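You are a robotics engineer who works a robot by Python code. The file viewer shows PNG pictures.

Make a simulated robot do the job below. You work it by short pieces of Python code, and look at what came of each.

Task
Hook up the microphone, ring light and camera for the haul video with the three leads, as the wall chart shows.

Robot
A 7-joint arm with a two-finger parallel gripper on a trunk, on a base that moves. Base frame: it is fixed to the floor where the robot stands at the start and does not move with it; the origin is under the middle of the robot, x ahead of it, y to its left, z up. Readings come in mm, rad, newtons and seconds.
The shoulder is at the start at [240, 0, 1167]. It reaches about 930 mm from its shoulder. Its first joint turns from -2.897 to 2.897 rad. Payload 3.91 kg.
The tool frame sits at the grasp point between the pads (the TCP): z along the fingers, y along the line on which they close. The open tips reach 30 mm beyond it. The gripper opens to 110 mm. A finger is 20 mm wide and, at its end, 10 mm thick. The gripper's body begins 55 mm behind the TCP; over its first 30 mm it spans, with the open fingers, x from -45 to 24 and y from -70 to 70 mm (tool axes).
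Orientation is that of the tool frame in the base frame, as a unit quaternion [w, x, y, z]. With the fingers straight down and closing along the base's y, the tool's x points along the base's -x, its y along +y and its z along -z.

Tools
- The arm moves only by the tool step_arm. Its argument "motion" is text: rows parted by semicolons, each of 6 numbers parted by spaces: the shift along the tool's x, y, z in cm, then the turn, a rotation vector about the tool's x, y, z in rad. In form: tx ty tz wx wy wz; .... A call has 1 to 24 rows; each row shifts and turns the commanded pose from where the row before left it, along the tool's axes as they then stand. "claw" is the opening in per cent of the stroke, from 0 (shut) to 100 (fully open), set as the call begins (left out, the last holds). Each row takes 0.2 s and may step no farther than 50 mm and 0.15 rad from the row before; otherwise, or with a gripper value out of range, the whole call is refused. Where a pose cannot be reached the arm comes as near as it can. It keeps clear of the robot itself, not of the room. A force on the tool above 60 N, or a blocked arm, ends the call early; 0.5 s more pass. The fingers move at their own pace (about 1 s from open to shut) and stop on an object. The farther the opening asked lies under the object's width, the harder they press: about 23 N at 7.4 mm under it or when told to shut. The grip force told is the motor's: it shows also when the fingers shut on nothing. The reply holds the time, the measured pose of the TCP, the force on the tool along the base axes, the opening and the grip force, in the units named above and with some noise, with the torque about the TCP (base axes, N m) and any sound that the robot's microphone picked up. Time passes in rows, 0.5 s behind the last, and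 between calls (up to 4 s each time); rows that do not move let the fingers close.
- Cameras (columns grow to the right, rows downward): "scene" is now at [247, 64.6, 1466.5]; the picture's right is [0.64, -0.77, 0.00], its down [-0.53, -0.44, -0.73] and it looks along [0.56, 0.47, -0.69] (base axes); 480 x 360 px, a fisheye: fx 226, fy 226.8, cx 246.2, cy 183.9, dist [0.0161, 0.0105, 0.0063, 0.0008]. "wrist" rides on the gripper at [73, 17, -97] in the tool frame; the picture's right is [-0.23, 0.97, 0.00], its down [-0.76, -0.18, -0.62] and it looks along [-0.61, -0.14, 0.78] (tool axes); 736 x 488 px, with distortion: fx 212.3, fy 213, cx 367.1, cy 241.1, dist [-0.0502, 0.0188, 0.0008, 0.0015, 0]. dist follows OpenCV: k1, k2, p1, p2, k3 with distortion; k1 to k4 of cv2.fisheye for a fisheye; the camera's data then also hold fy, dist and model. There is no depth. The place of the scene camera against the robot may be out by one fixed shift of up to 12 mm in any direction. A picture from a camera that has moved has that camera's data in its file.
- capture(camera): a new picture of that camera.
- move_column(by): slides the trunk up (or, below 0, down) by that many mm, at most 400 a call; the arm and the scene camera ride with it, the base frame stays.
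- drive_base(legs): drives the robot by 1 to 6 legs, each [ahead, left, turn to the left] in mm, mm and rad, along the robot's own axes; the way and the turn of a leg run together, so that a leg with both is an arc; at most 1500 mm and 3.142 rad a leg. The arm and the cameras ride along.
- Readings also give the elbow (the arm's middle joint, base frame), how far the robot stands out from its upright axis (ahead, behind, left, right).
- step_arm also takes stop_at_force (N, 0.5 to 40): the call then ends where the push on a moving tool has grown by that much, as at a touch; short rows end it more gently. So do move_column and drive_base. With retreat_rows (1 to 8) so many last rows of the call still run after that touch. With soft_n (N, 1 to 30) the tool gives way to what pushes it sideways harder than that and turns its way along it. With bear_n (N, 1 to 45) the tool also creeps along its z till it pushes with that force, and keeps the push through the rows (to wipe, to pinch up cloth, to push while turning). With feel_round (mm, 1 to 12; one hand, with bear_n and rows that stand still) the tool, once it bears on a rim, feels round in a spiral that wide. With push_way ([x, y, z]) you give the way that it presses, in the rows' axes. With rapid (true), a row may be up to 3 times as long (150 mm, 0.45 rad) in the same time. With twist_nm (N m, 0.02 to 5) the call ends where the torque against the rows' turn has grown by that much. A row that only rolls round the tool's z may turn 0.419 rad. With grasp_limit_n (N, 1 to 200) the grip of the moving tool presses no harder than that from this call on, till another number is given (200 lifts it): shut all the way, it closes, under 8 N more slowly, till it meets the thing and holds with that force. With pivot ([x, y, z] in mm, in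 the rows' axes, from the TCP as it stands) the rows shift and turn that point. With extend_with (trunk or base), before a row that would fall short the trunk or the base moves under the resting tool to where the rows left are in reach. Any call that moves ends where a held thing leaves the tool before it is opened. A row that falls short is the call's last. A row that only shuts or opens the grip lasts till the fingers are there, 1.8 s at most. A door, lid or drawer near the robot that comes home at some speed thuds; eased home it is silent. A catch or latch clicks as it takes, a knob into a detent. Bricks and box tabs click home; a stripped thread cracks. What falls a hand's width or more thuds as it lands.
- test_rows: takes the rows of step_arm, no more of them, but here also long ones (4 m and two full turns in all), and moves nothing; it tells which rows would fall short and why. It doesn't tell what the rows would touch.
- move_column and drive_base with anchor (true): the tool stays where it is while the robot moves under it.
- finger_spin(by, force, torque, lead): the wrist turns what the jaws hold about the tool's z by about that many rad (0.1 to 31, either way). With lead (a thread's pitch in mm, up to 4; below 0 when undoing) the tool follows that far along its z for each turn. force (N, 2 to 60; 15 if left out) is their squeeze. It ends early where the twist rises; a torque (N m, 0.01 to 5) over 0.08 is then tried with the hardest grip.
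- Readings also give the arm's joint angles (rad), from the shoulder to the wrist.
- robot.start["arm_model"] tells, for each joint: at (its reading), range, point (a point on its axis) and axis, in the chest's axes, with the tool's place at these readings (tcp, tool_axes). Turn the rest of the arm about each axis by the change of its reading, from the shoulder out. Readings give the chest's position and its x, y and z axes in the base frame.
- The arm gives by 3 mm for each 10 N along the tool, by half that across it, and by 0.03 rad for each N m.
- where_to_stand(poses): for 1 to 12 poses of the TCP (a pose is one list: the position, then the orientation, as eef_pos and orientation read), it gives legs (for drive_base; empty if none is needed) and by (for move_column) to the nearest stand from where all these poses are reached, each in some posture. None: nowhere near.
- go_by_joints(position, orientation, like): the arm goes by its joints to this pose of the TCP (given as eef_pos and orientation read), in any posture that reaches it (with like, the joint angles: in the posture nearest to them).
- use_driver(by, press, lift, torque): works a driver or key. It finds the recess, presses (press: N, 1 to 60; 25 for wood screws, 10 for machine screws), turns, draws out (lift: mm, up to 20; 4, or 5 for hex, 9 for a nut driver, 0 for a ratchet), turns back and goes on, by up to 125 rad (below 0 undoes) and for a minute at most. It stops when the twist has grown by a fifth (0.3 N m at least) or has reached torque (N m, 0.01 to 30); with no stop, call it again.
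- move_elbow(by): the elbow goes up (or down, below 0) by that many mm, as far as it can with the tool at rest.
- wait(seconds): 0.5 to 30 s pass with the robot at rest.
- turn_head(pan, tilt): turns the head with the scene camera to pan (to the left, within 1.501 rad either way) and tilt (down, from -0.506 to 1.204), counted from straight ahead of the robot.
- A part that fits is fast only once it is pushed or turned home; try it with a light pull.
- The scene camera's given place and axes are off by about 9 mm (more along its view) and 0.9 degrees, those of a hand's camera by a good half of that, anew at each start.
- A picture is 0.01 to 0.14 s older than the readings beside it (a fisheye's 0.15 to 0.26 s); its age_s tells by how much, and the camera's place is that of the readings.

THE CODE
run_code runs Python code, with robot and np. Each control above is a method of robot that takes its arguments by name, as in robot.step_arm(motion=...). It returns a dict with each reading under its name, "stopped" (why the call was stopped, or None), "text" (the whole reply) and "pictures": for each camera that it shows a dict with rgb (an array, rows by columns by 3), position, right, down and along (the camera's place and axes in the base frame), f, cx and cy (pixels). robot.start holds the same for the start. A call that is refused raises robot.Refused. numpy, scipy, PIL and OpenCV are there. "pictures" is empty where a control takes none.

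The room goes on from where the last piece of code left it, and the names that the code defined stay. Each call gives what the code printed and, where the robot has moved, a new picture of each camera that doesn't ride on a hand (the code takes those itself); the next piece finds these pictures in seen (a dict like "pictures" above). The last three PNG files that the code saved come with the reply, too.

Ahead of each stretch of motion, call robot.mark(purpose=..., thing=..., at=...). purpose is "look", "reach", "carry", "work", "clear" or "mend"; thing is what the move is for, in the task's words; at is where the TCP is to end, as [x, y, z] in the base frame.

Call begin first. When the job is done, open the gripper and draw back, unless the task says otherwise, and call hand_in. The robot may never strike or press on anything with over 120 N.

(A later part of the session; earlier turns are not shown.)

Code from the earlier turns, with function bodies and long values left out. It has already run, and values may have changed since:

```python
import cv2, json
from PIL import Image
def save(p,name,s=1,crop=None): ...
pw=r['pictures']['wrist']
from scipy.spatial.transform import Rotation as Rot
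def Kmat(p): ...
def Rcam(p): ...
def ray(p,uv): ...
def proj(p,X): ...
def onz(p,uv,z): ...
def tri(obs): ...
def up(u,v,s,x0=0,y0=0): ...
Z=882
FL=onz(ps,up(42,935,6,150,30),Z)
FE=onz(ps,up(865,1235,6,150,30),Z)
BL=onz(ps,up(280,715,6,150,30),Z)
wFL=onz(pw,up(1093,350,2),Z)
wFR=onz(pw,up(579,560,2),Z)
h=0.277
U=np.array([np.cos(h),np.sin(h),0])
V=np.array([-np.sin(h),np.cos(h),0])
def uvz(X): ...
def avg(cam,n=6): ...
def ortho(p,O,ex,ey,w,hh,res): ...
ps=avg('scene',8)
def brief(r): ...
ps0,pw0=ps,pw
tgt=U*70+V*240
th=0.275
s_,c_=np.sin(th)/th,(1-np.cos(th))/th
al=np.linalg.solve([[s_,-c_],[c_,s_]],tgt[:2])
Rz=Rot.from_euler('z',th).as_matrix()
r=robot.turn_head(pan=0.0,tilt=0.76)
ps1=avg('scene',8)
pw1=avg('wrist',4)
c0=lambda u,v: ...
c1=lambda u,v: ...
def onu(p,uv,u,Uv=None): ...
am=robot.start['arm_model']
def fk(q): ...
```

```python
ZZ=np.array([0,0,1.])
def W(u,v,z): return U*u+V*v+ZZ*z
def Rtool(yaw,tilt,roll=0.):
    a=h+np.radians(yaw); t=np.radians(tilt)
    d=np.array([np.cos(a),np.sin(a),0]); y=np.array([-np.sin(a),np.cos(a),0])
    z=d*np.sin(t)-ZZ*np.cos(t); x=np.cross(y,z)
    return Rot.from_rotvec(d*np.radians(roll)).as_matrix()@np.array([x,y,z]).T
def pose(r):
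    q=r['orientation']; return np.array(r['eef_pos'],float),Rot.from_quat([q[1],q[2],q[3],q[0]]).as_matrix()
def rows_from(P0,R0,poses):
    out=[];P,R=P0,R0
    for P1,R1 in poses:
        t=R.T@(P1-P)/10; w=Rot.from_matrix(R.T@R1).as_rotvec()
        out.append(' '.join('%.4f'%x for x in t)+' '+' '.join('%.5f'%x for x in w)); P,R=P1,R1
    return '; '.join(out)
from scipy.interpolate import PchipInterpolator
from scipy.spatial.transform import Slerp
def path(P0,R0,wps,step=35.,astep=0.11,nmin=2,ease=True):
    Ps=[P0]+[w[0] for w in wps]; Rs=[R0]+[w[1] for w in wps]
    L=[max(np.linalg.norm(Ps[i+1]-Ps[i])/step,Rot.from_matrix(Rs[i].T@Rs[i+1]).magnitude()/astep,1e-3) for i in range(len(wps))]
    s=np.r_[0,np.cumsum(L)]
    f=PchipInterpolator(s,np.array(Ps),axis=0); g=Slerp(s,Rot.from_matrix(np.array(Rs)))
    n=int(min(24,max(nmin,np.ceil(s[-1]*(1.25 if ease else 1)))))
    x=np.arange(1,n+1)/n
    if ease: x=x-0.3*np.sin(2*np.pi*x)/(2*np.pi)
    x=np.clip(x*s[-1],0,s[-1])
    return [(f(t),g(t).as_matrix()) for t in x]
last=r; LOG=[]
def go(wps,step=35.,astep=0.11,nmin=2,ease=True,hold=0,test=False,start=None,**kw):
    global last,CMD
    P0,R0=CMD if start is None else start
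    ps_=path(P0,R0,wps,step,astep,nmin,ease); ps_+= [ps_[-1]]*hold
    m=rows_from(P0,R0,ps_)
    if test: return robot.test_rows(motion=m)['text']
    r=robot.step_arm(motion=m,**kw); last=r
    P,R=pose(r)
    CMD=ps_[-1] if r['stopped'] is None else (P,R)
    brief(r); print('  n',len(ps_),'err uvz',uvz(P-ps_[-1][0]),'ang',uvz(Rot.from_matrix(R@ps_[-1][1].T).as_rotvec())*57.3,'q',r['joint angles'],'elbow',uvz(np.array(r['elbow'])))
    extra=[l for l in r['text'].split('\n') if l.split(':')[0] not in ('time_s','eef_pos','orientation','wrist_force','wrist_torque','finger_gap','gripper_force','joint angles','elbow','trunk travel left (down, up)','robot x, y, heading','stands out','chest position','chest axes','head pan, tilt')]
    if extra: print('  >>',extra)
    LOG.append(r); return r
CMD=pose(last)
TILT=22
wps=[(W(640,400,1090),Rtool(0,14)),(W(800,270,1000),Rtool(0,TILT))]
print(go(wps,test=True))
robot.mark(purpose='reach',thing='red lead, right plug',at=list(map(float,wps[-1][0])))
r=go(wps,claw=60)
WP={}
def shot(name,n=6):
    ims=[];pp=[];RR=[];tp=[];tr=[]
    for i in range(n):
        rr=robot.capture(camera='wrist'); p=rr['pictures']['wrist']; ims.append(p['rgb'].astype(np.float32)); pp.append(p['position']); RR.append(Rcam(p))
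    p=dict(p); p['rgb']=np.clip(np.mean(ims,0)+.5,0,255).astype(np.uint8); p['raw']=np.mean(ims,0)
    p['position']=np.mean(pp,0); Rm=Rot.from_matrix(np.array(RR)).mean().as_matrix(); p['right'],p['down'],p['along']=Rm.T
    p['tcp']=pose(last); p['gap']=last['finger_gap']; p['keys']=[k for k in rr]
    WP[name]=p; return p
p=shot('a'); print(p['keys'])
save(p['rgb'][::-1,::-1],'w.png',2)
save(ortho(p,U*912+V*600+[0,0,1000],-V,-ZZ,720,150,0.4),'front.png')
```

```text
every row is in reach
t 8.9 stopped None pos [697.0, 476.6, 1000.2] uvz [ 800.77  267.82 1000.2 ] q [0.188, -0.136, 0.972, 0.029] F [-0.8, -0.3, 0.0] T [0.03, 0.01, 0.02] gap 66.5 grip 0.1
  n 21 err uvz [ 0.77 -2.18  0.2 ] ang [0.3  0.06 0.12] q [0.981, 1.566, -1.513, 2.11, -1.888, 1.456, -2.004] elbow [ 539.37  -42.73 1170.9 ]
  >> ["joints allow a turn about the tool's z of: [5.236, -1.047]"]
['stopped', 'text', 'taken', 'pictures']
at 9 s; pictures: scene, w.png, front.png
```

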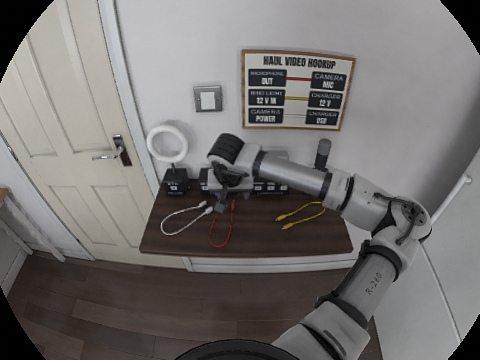

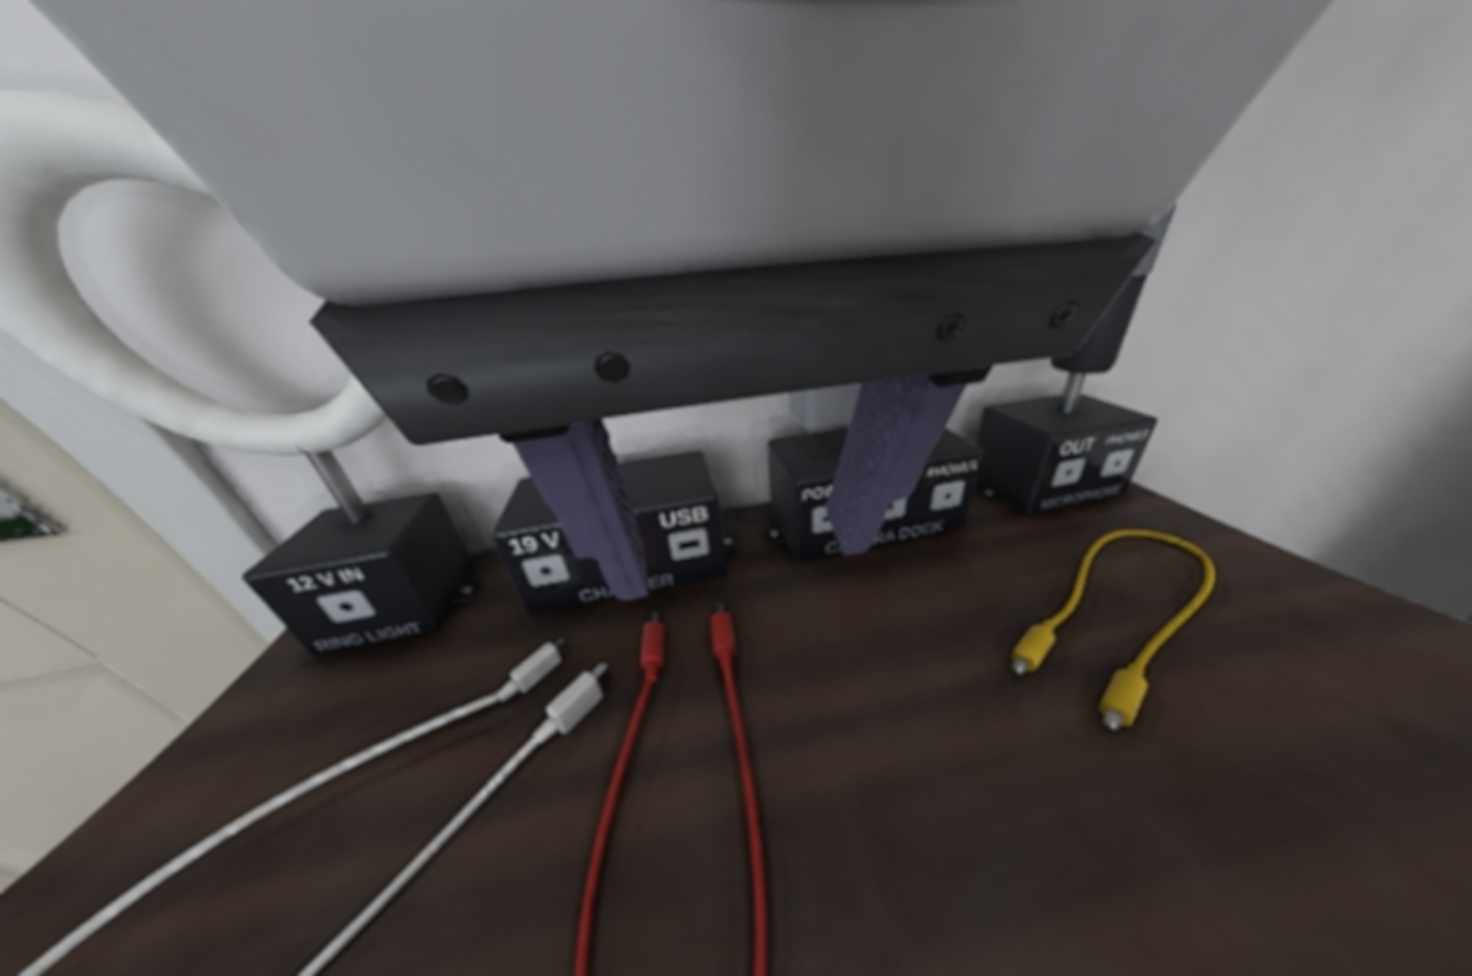

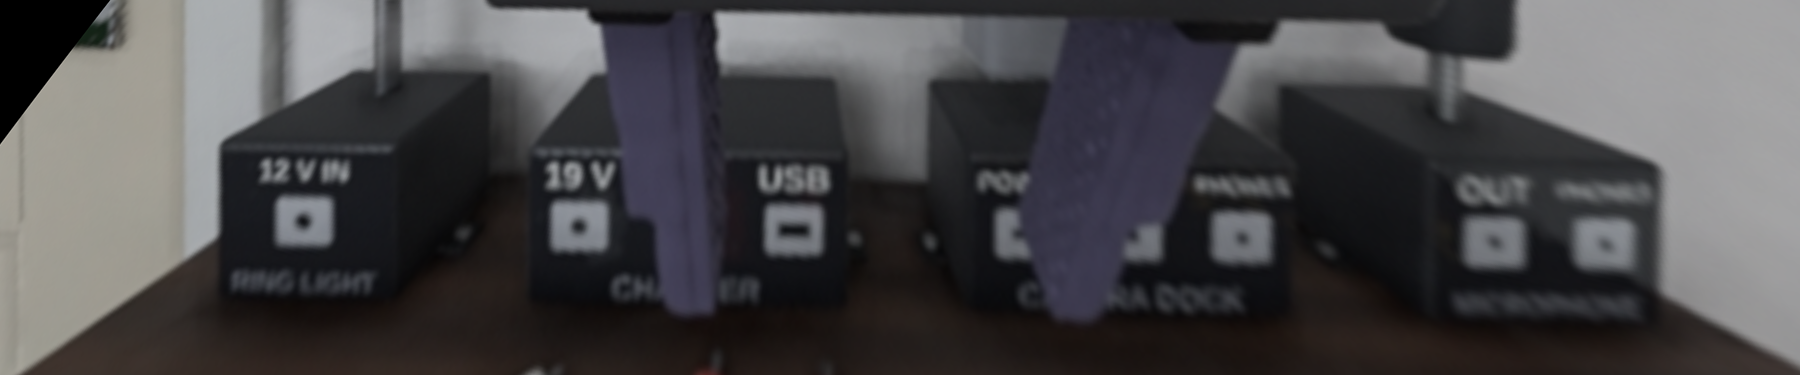

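```python
from PIL import ImageDraw
def enh(im,g=0.7): return (255*(np.clip(im,0,255)/255.)**g).astype(np.uint8)
def grid(im,x0,y0,res,step,sx=-1,sy=-1):
    I=Image.fromarray(im); d=ImageDraw.Draw(I,'RGBA'); H_,W_=im.shape[:2]
    xa,xb=sorted([x0,x0+sx*W_*res]); ya,yb=sorted([y0,y0+sy*H_*res])
    for x in np.arange(np.ceil(xa/step)*step,xb,step):
        px=(x-x0)*sx/res; d.line([(px,0),(px,H_)],fill=(0,255,255,45)); d.text((px+2,2),'%g'%x,fill=(0,255,255,255))
    for y in np.arange(np.ceil(ya/step)*step,yb,step):
        py=(y-y0)*sy/res; d.line([(0,py),(W_,py)],fill=(0,255,255,45)); d.text((2,py+2),'%g'%y,fill=(0,255,255,255))
    return np.array(I)
def topv(p,uc,vc,z,w=120,hh=100,res=0.1,step=10,g=0.7):
    return grid(enh(ortho(p,W(uc+hh/2,vc+w/2,z),-V,-U,w,hh,res),g),vc+w/2,uc+hh/2,res,step)
def frontv(p,u,vc,zc,w=120,hh=80,res=0.1,step=10,g=0.7):
    return grid(enh(ortho(p,W(u,vc+w/2,zc+hh/2),-V,-ZZ,w,hh,res),g),vc+w/2,zc+hh/2,res,step)
def crop(p,cx,cy,w,hh,s,g=0.7,step=10):
    x0=int(round(cx-w/2));y0=int(round(cy-hh/2))
    im=p['rgb'][y0:y0+hh,x0:x0+w]; im=cv2.resize(im,None,fx=s,fy=s,interpolation=cv2.INTER_CUBIC)[::-1,::-1]
    return grid(np.ascontiguousarray(enh(im,g)),x0+w-.5,y0+hh-.5,1/s,step)
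p=WP['a']
save(topv(p,850,320,878,160,110,0.125),'top.png')
ps2=avg('scene',6)
save(topv(ps2,820,240,878,700,340,0.5,50),'top2.png')
# fingers against the nominal geometry
def toolpts(p,pts):
    P,R=p['tcp']; return np.array(pts,float)@R.T+P
def drawf(p,gap):
    s=6; cx,cy=367,215; w,hh=240,110
    im=crop(p,cx,cy,w,hh,s); I=Image.fromarray(im); d=ImageDraw.Draw(I)
    x0=int(round(cx-w/2));y0=int(round(cy-hh/2))
    for sg in (1,-1):
        g=sg*gap/2; e=sg*(gap/2+10)
        for a,b in [((10,g,30),(-10,g,30)),((10,g,30),(10,e,30)),((10,g,30),(10,g,-30)),((-10,g,30),(-10,g,-30)),((10,e,30),(10,e,10))]:
            uv=proj(p,toolpts(p,[a,b])); d.line([((x0+w-.5-q[0])*s,(y0+hh-.5-q[1])*s) for q in uv],fill=(255,255,0))
    return np.array(I)
pw1['tcp']=(np.array([221.8,729.7,1176.4]),Rot.from_quat([-0.137,0.991,-0.001,0]).as_matrix())
save(np.vstack([drawf(p,66.2),drawf(pw1,110)]),'f.png')
```

```text
at 9 s; pictures: top.png, top2.png, f.png
```

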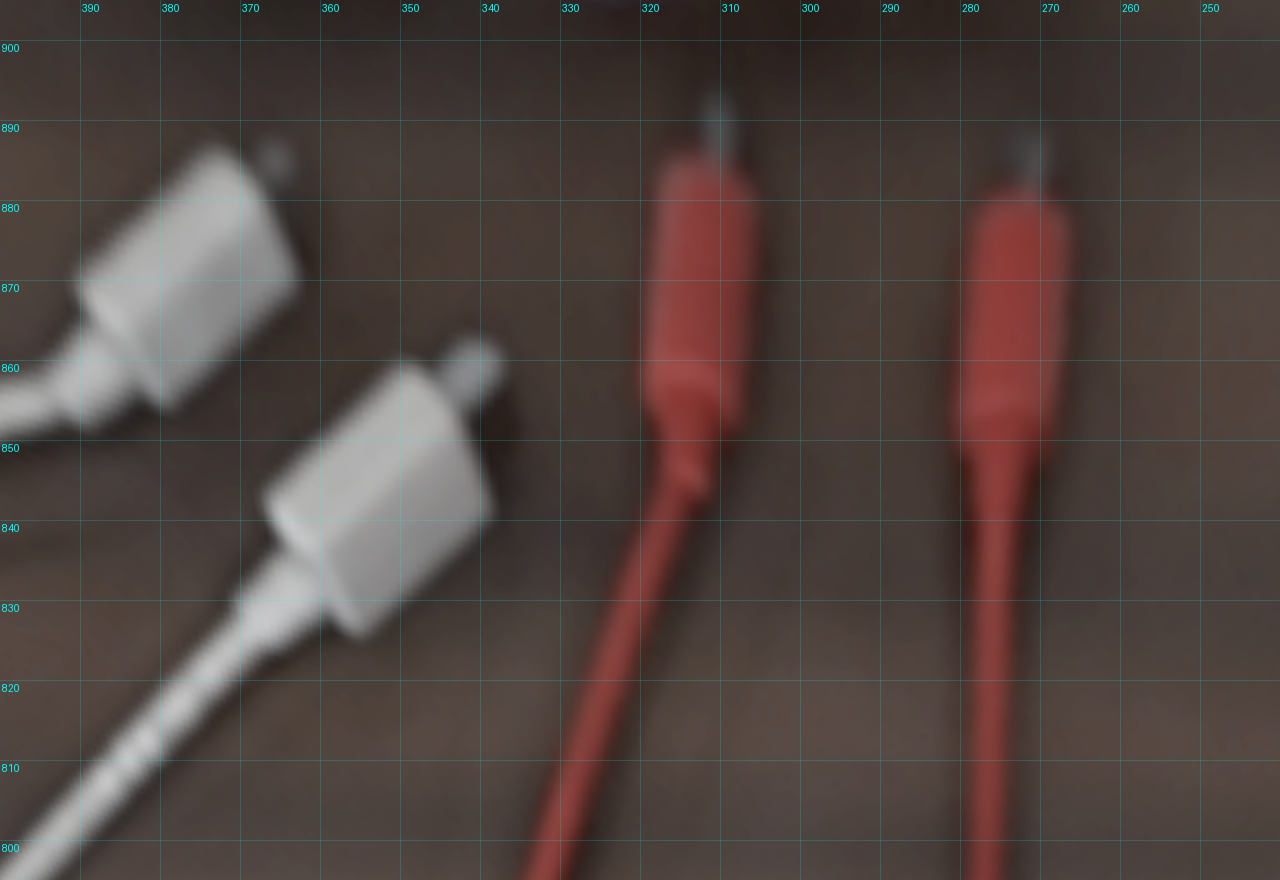

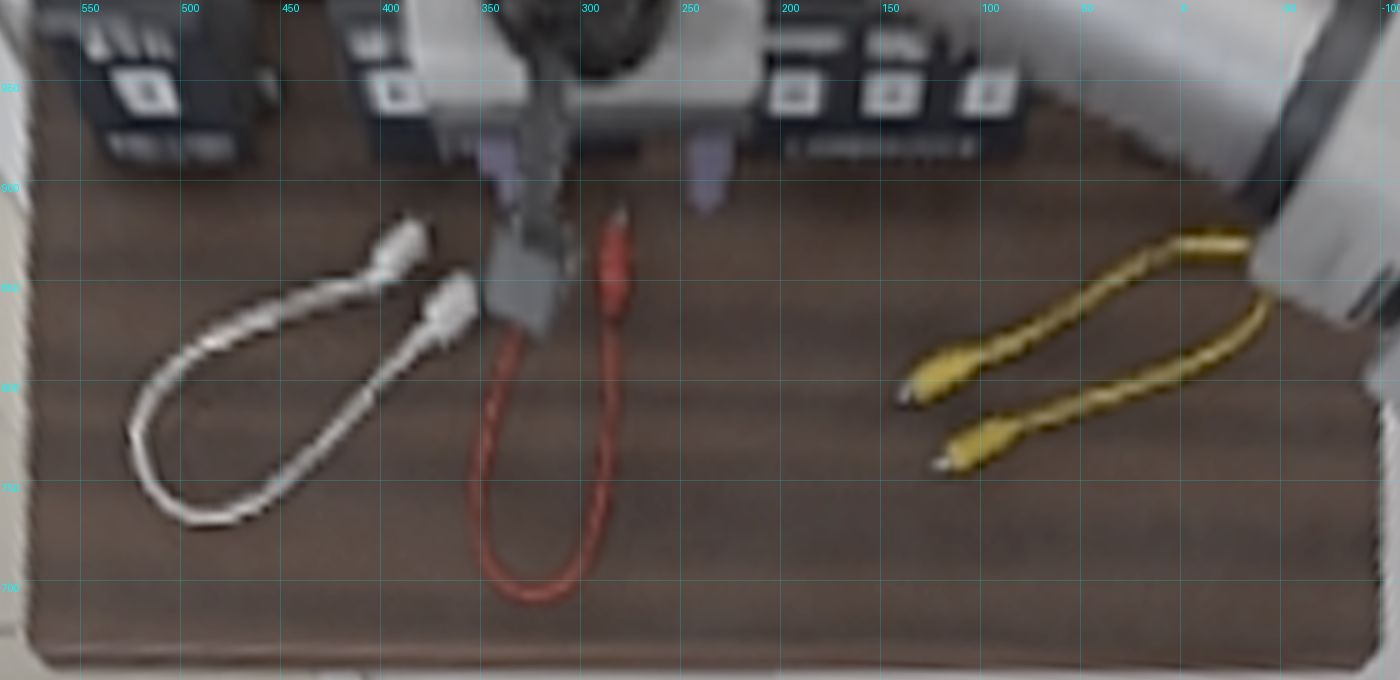

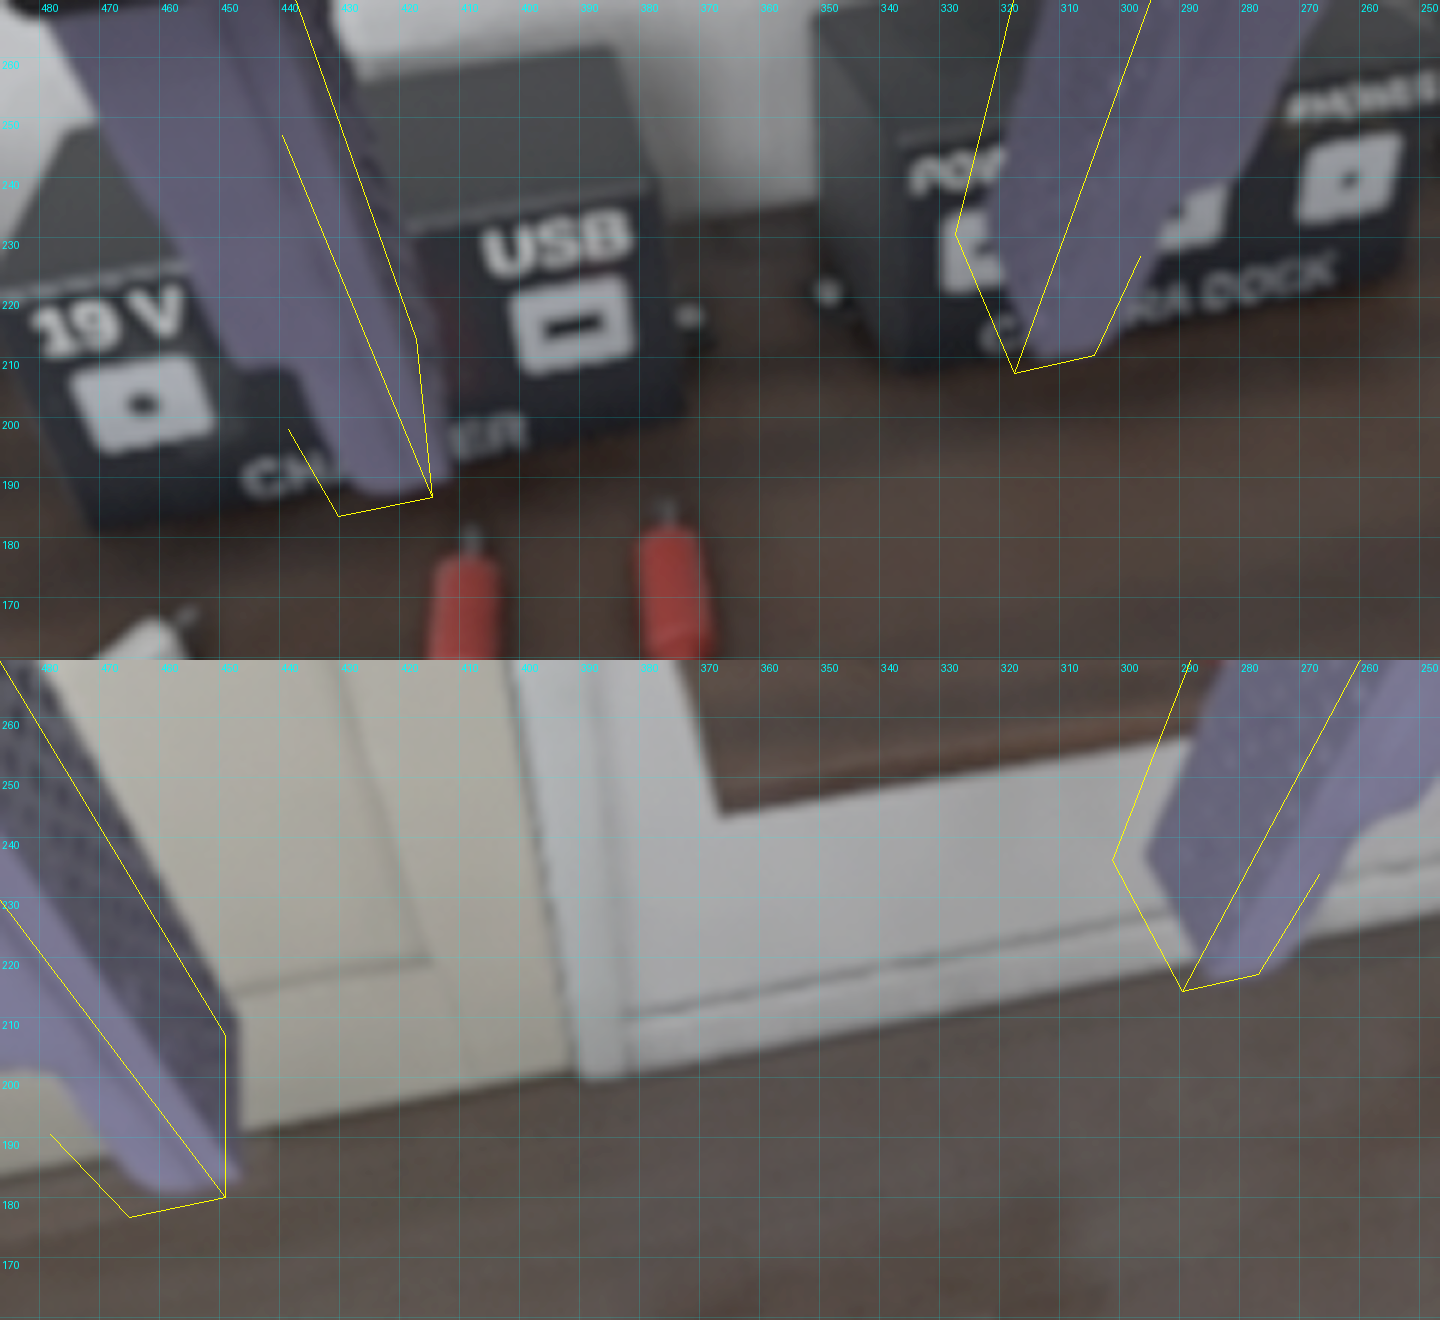

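```python
robot.mark(purpose='reach',thing='red lead, right plug',at=list(map(float,W(852,275,905))))
r=go([(W(842,276,942),Rtool(-4,TILT))],step=25,claw=27)
p=shot('b')
save(p['rgb'][::-1,::-1],'w.png',2)
save(topv(p,850,320,878,160,110,0.125),'top.png')
save(frontv(p,912,240,920,620,110,0.4,20),'front.png')
```

```text
t 10.2 stopped None pos [735.8, 495.7, 940.3] uvz [843.31 275.58 940.3 ] q [0.188, -0.101, 0.977, 0.022] F [0.5, -0.3, 0.2] T [0.0, 0.03, -0.02] gap 29.2 grip 0.0
  n 4 err uvz [ 1.31 -0.42 -1.7 ] ang [ 0.3   0.17 -0.01] q [0.887, 1.492, -1.62, 1.958, -2.011, 1.398, -1.963] elbow [ 563.    -23.25 1136.9 ]
  >> ["joints allow a turn about the tool's z of: [5.411, -1.222]"]
at 10 s; pictures: scene, w.png, top.png, front.png
```

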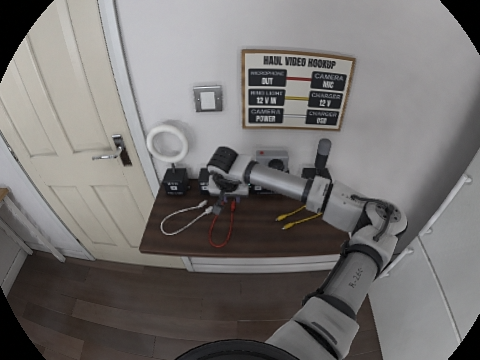

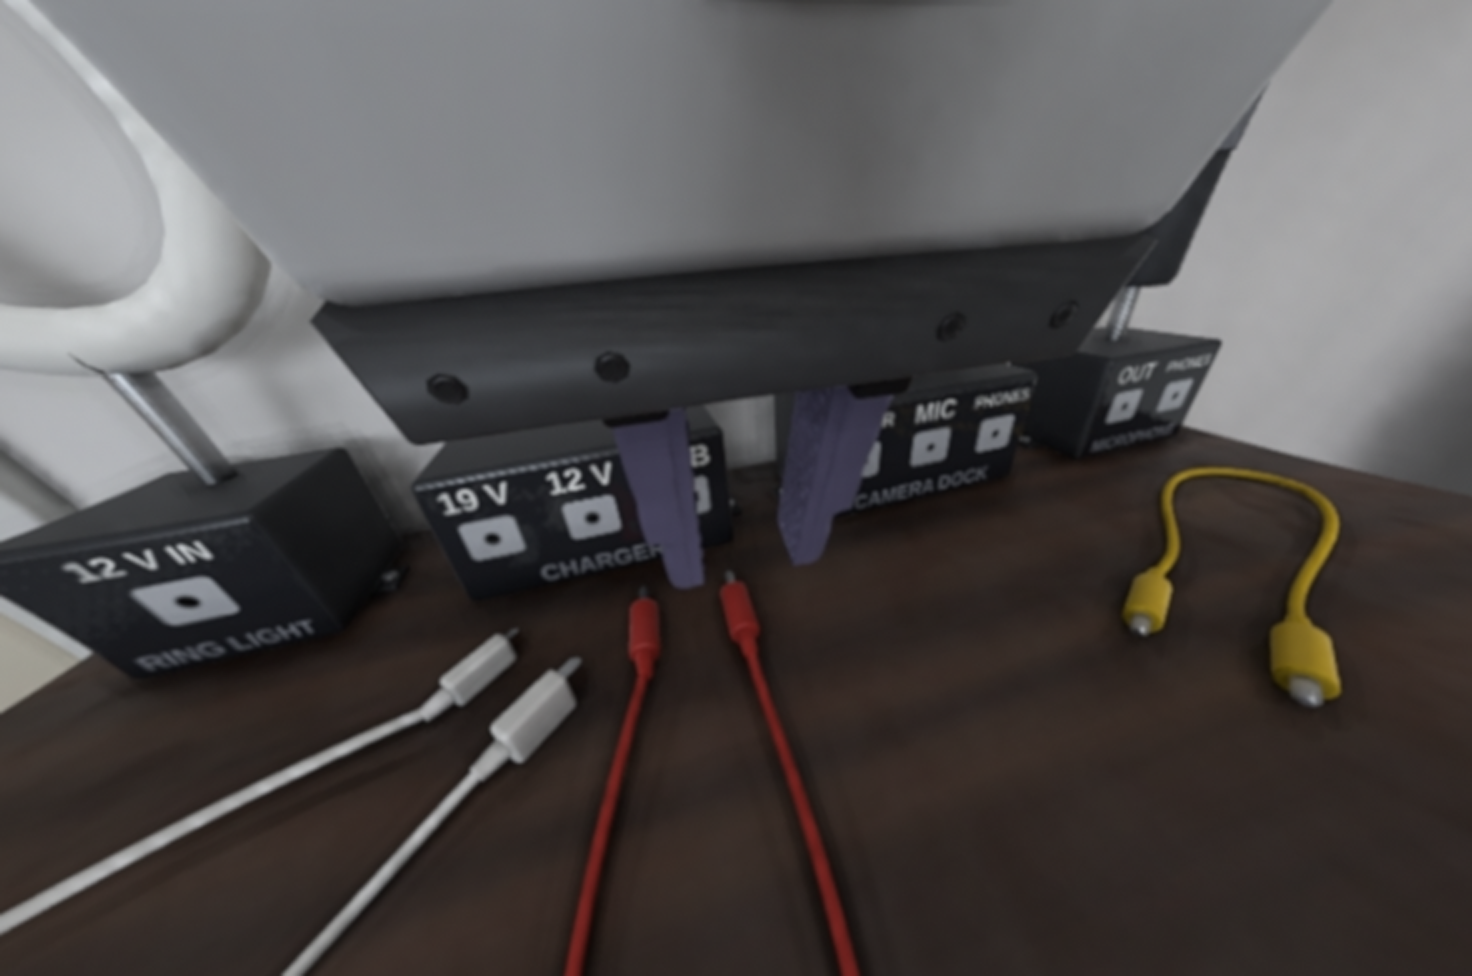

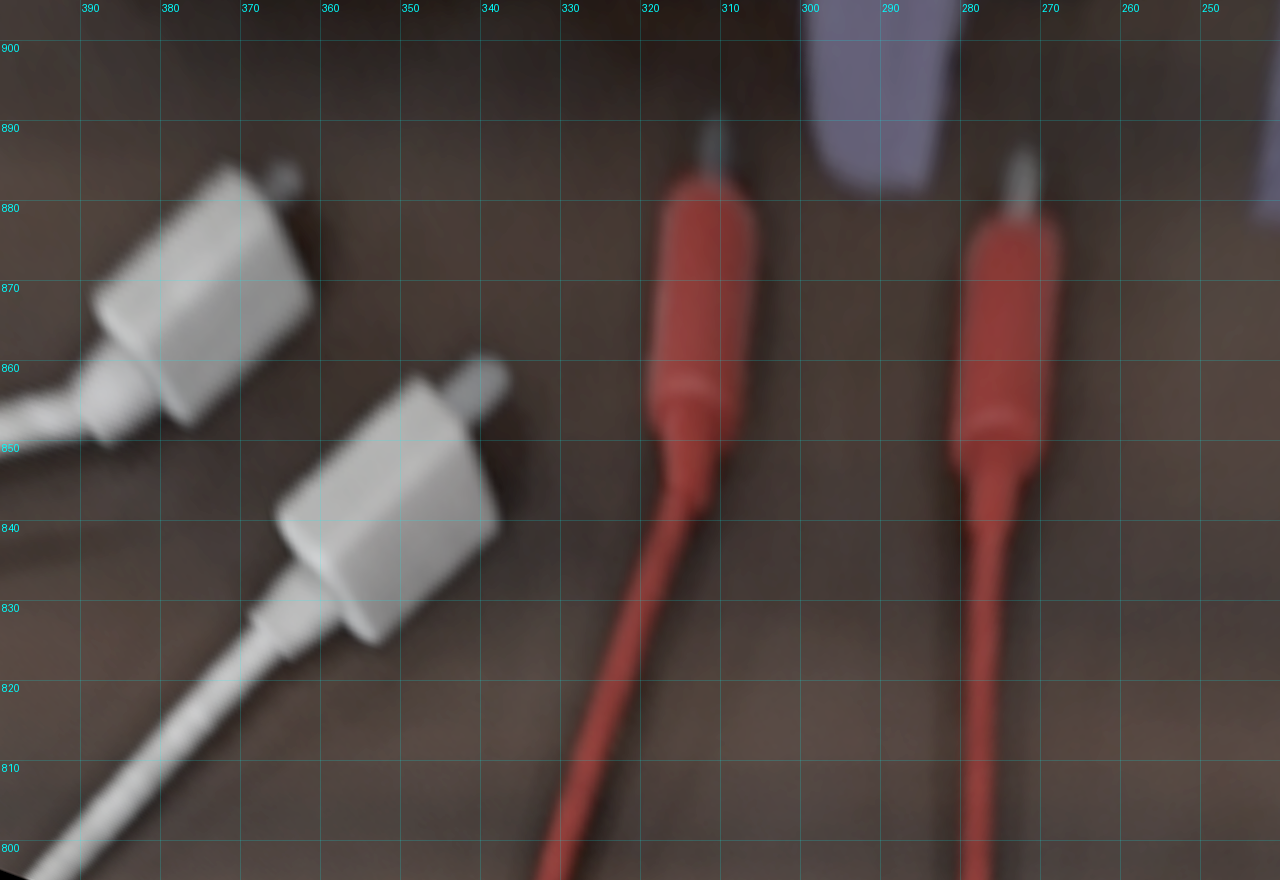

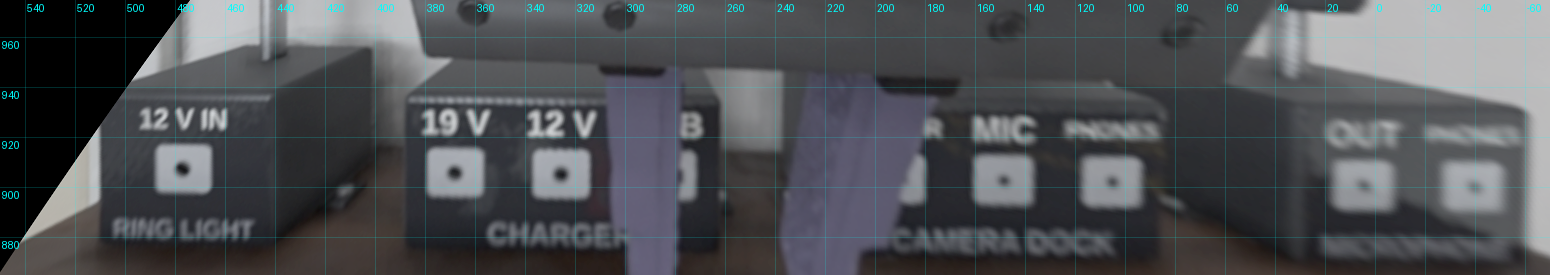

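```python
from scipy import ndimage as ndi
MOUNT=np.zeros(6)   # correction in the camera's own axes: shift (mm), turn (rad)
DP={}               # small per-picture corrections
def cor(p,m=None,dp=None):
    m=MOUNT if m is None else m
    if dp is None: dp=DP.get(p.get('name'),np.zeros(6))
    m=m+dp
    R=Rcam(p); q=dict(p); q['position']=p['position']+R@m[:3]; R2=R@Rot.from_rotvec(m[3:]).as_matrix(); q['right'],q['down'],q['along']=R2.T
    return q
def C(n): 
    WP[n]['name']=n; return cor(WP[n])
SOCK=dict(ring=(912,477,908),c19=(912,368,906),c12=(912,326,905.5),usb=(912,283,906),pwr=(912,191,905),mic=(912,149,903),ph=(912,106,902.5),out=(912,5,901),ph2=(912,-39,900.5))
SOCK={k:np.array(v,float) for k,v in SOCK.items()}
def plate(p,s,res=0.2,w=44,hh=40):
    im=ortho(p,W(s[0],s[1]+w/2,s[2]+hh/2),-V,-ZZ,w,hh,res); g=im.astype(float).mean(2)
    H_,W_=g.shape; yy,xx=np.mgrid[:H_,:W_]; x=(xx+.5)*res-w/2; y=(yy+.5)*res-hh/2
    hi=np.percentile(g[(abs(x)<10)&(abs(y)<9)],70); lo=np.percentile(g,25)
    m=g>(hi+lo)/2; m=ndi.binary_fill_holes(m); m=ndi.binary_opening(m,iterations=6)
    lab,n=ndi.label(m); 
    if n==0: return None
    k=np.argmax([((lab==i)&(abs(x)<10)&(abs(y)<9)).sum() for i in range(1,n+1)])+1; m=lab==k
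    cx,cy=x[m].mean(),y[m].mean(); wd,ht=np.sqrt(12)*x[m].std(),np.sqrt(12)*y[m].std()
    inner=(abs(x-cx)<8)&(abs(y-cy)<6); dk=np.clip(hi-g,0,None)*inner; dk=np.clip(dk-0.35*dk.max(),0,None)
    hx,hy=(dk*x).sum()/dk.sum(),(dk*y).sum()/dk.sum()
    return dict(c=np.array([s[0],s[1]-cx,s[2]-cy]),hole=np.array([s[0],s[1]-hx,s[2]-hy]),size=(wd,ht),im=im)
OBS=[]  # (picture, feature, pixel, sigma)
def addplates(n,keys):
    global OBS
    p=C(n); ims=[]
    for k in keys:
        o=plate(p,SOCK[k]); o=plate(p,o['c']); print(n,k,o['c'],'hole-c',(o['hole']-o['c'])[1:],np.round(o['size'],1))
        OBS=[x for x in OBS if not(x[0]==n and x[1]==k)]
        OBS.append((n,k,proj(p,W(*o['c'])),0.2)); ims.append(o['im'])
    return np.hstack(ims)
ia=addplates('a',['ring','c19','usb','ph','out','ph2']); ib=addplates('b',['ring','c19','c12','mic','ph','out','ph2'])
save(np.vstack([np.pad(ia,((0,0),(0,ib.shape[1]-ia.shape[1]),(0,0))),ib]),'pl.png')
save(np.vstack([crop(WP['b'],367,205,120,70,12,step=5),crop(WP['a'],367,205,120,70,12,step=5)]),'f.png')
save(np.vstack([crop(WP['b'],480,140,100,80,10,step=5),crop(WP['a'],460,145,100,60,10,step=5)]),'wh.png')
```

```text
a ring [912.   478.31 911.67] hole-c [ 0.33 -0.32] [22.3 19.3]
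a c19 [912.  368.1 909.7] hole-c [ 0.32 -0.42] [22.6 19.5]
a usb [912.   282.47 908.17] hole-c [-0.15 -0.35] [22.9 19.9]
a ph [912.   103.25 905.2 ] hole-c [-0.28 -0.69] [23.2 19.8]
a out [912.     2.16 903.19] hole-c [-0.16 -0.21] [23.8 19.7]
a ph2 [912.   -42.01 902.93] hole-c [-0.43 -1.13] [23.2 19.1]
b ring [912.   476.52 907.68] hole-c [ 0.43 -0.35] [21.8 18.8]
b c19 [912.   367.78 906.15] hole-c [ 0.28 -0.37] [22.2 18.9]
b c12 [912.   325.54 905.58] hole-c [ 0.01 -0.41] [22.4 19.1]
b mic [912.   148.56 903.11] hole-c [-0.22 -0.49] [23.2 19.3]
b ph [912.   105.26 902.35] hole-c [-0.33 -0.3 ] [23.1 19.4]
b out [912.     4.46 901.39] hole-c [-0.2 -1. ] [24.  19.5]
b ph2 [912.   -39.27 900.56] hole-c [-0.69 -0.59] [23.3 19. ]
at 10 s; pictures: pl.png, f.png, wh.png
```

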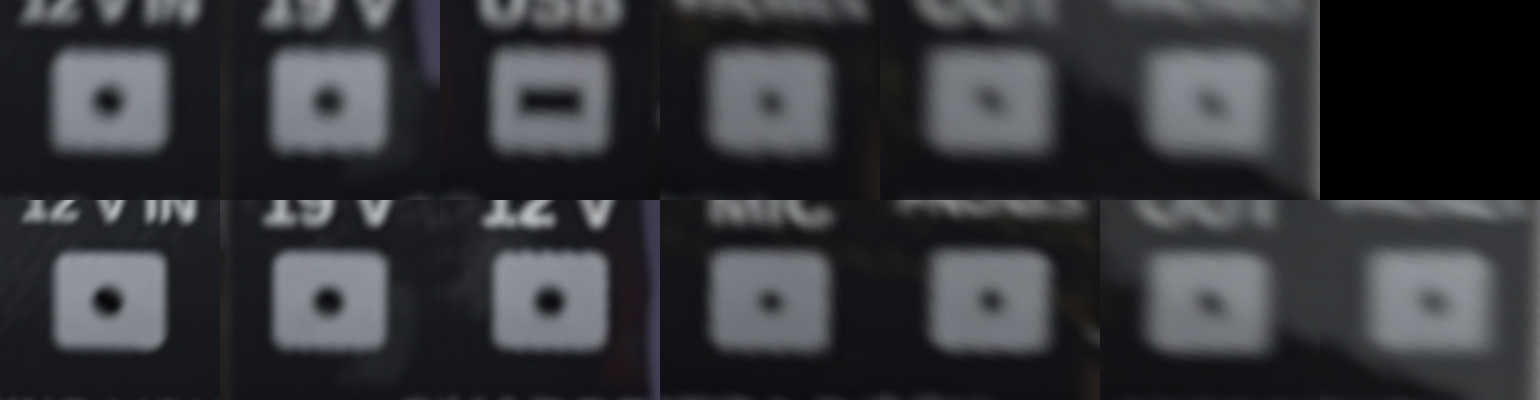

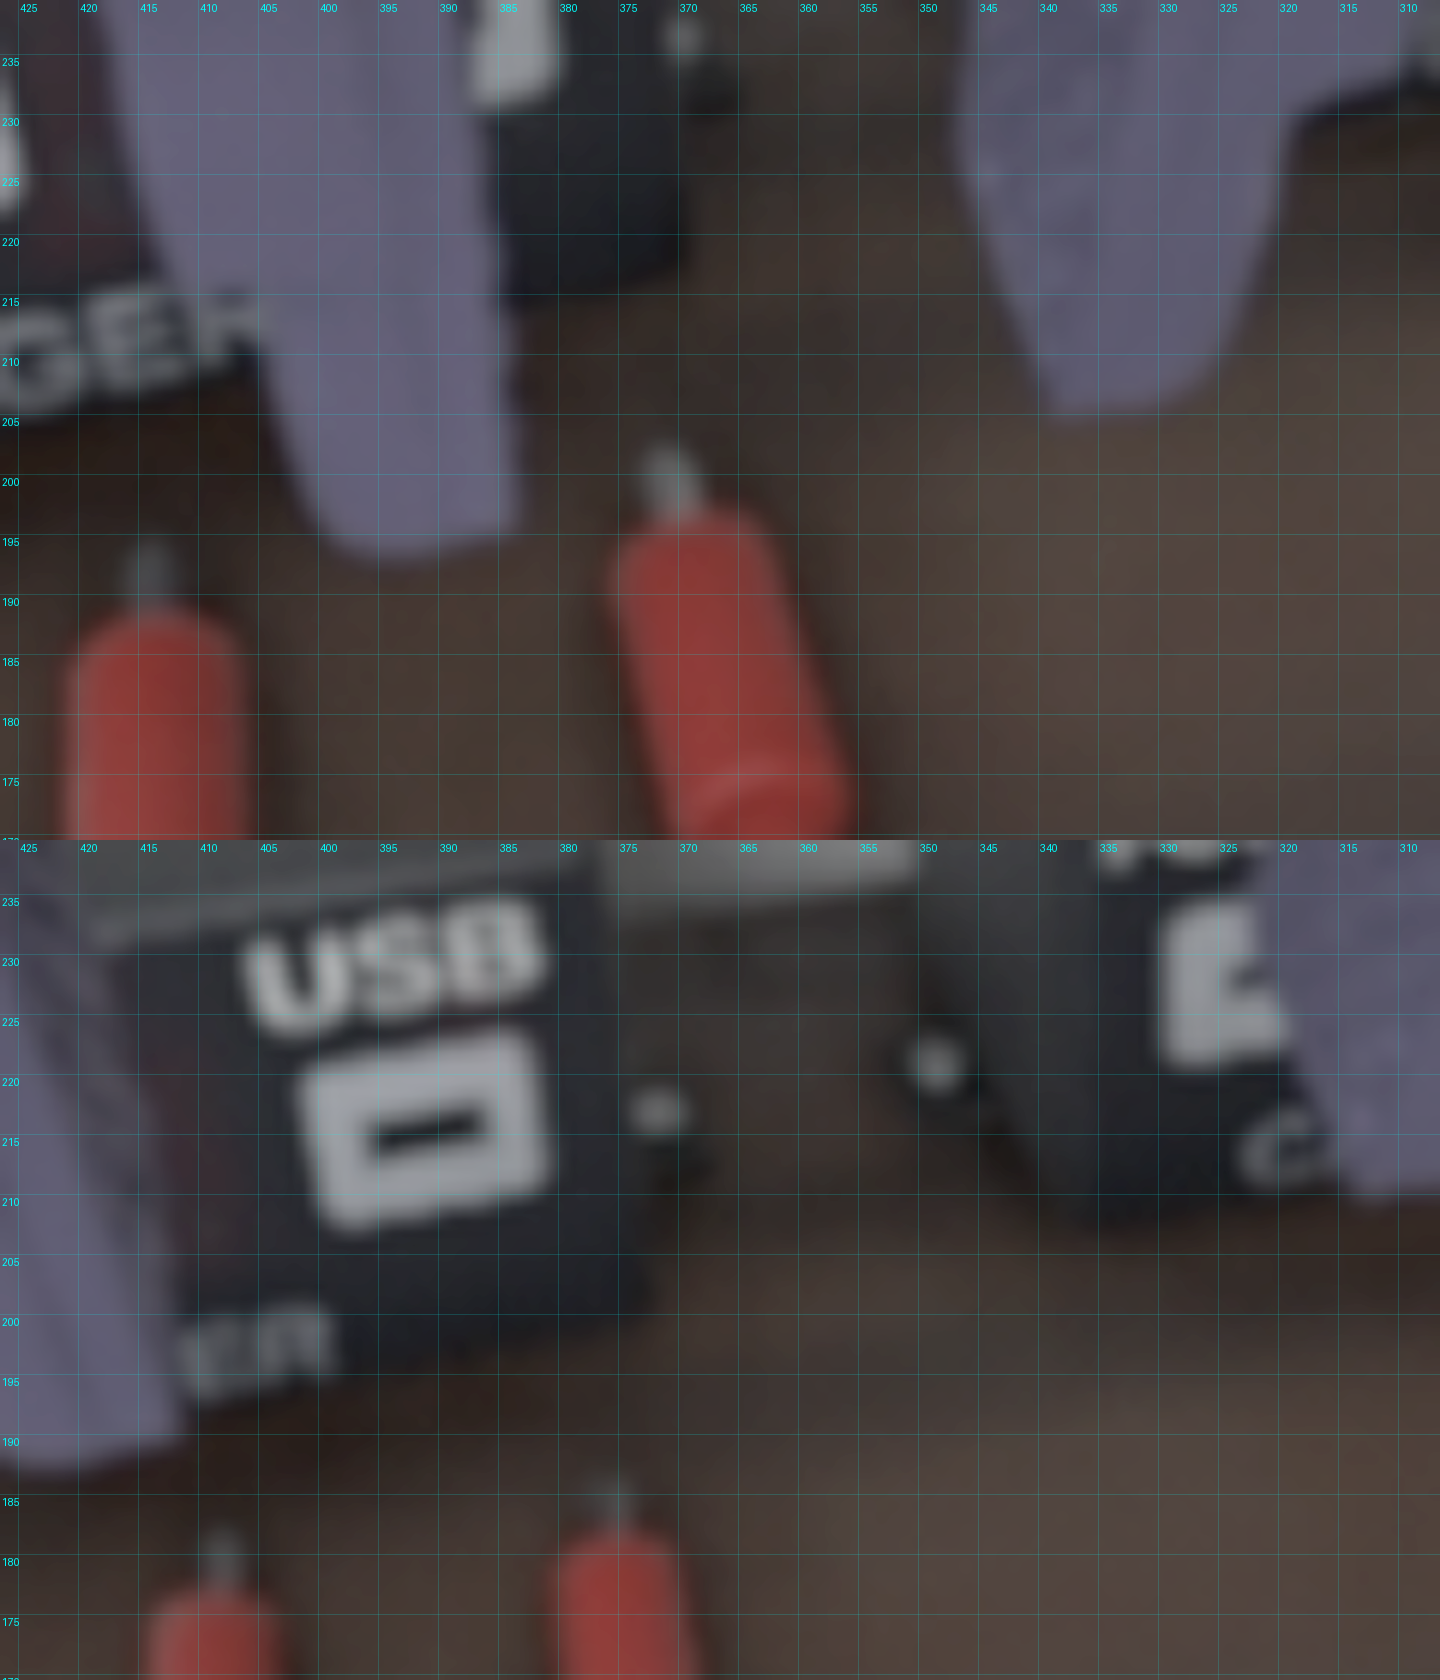

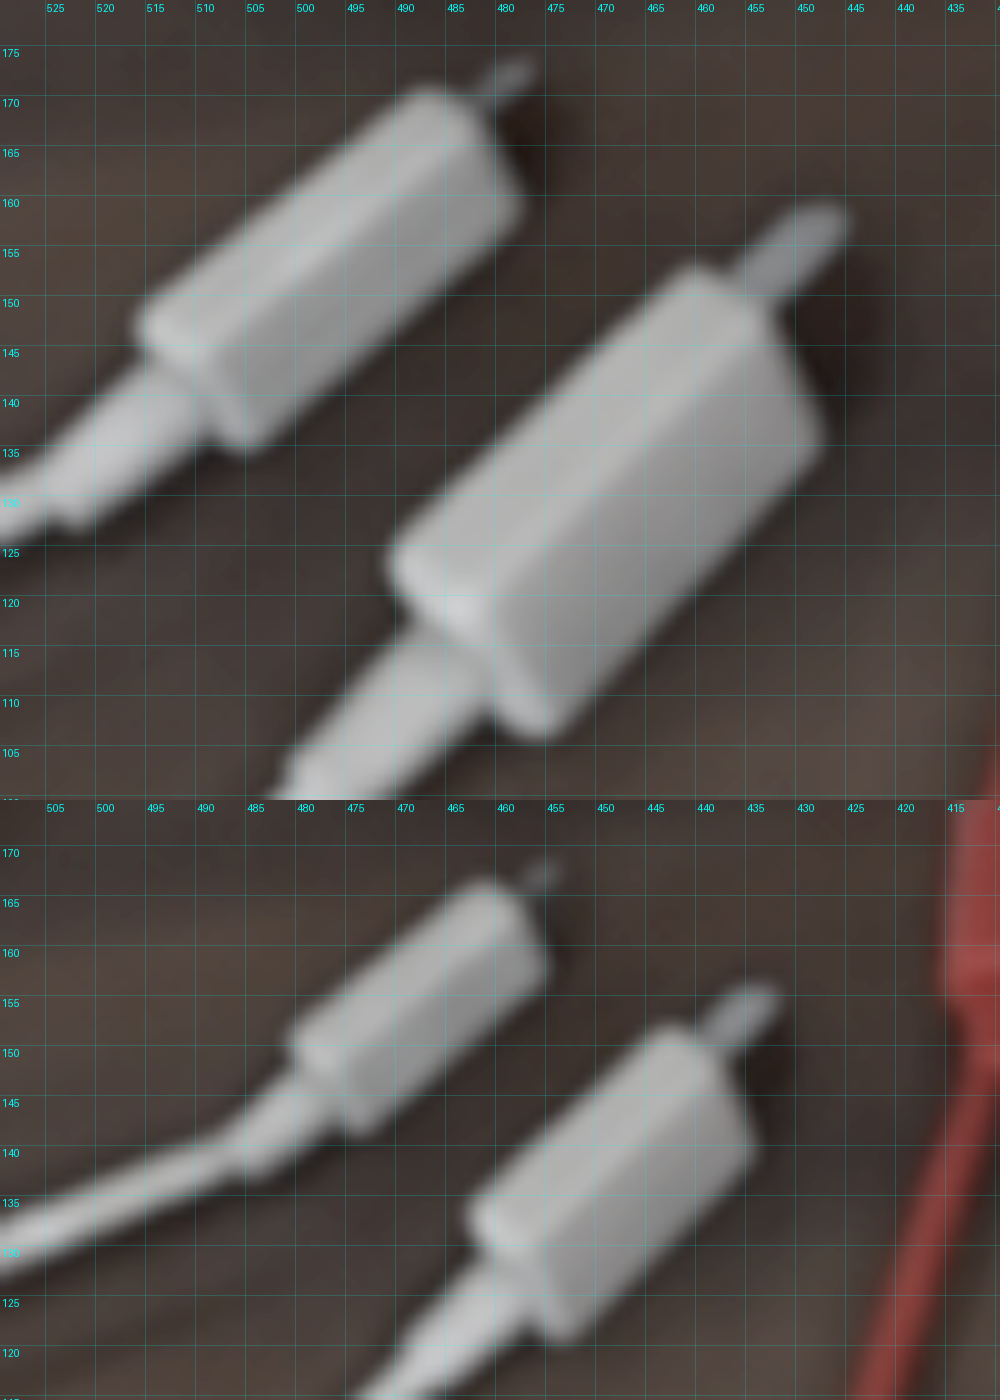

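```python
CAMT=np.array([73,17,-97.])
def nominal_mount():
    Ts=[];Rs=[]
    for n,p in WP.items():
        P,R=p['tcp']; Ts.append(R.T@(p['position']-P)); Rs.append(R.T@Rcam(p))
    return np.mean(Ts,0),Rot.from_matrix(np.array(Rs)).mean().as_matrix(),Ts
T_,R_,Ts=nominal_mount(); print(T_,R_.T,Ts)
for pp,tc in ((pw0,([341.4,402.5,1175.9],[0.001,1,0,-0.001])),(pw1,([221.8,729.7,1176.4],[-0.137,0.991,-0.001,0]))):
    R=Rot.from_quat(tc[1]).as_matrix(); print(R.T@(pp['position']-tc[0]),(R.T@Rcam(pp)).T.round(4).tolist())
print(R_.T.round(4).tolist())
# test the noise of repeated captures
pp=[robot.capture(camera='wrist')['pictures']['wrist'] for i in range(4)]
for q in pp: print(q['position'],q['along'].tolist(),q['age_s'])
print(np.std([q['rgb'].astype(float) for q in pp],0).mean())
```

```text
[ 73.35  16.56 -98.27] [[-0.23  0.97  0.  ]
 [-0.76 -0.18 -0.62]
 [-0.61 -0.14  0.78]] [array([ 72.51,  16.47, -98.  ]), array([ 74.19,  16.65, -98.54])]
[ 73.53  17.45 -99.25] [[-0.226, 0.9741, 0.0001], [-0.7599, -0.1762, -0.6257], [-0.6095, -0.1415, 0.7801]]
[ 73.55  16.16 -98.71] [[-0.2283, 0.9736, -0.0024], [-0.7612, -0.18, -0.6231], [-0.6071, -0.1404, 0.7822]]
[[-0.2276, 0.9738, 0.0008], [-0.7617, -0.1775, -0.6231], [-0.6066, -0.1424, 0.7822]]
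[ 629.2  490.  1004.3] [0.865, 0.0375, -0.5005] 0.025
[ 629.2  490.  1004.3] [0.865, 0.0375, -0.5005] 0.025
[ 629.2  490.  1004.3] [0.865, 0.0375, -0.5005] 0.025
[ 629.2  490.  1004.3] [0.865, 0.0375, -0.5005] 0.025
2.802684830689572
at 10 s; pictures: none, as the robot has not moved
```

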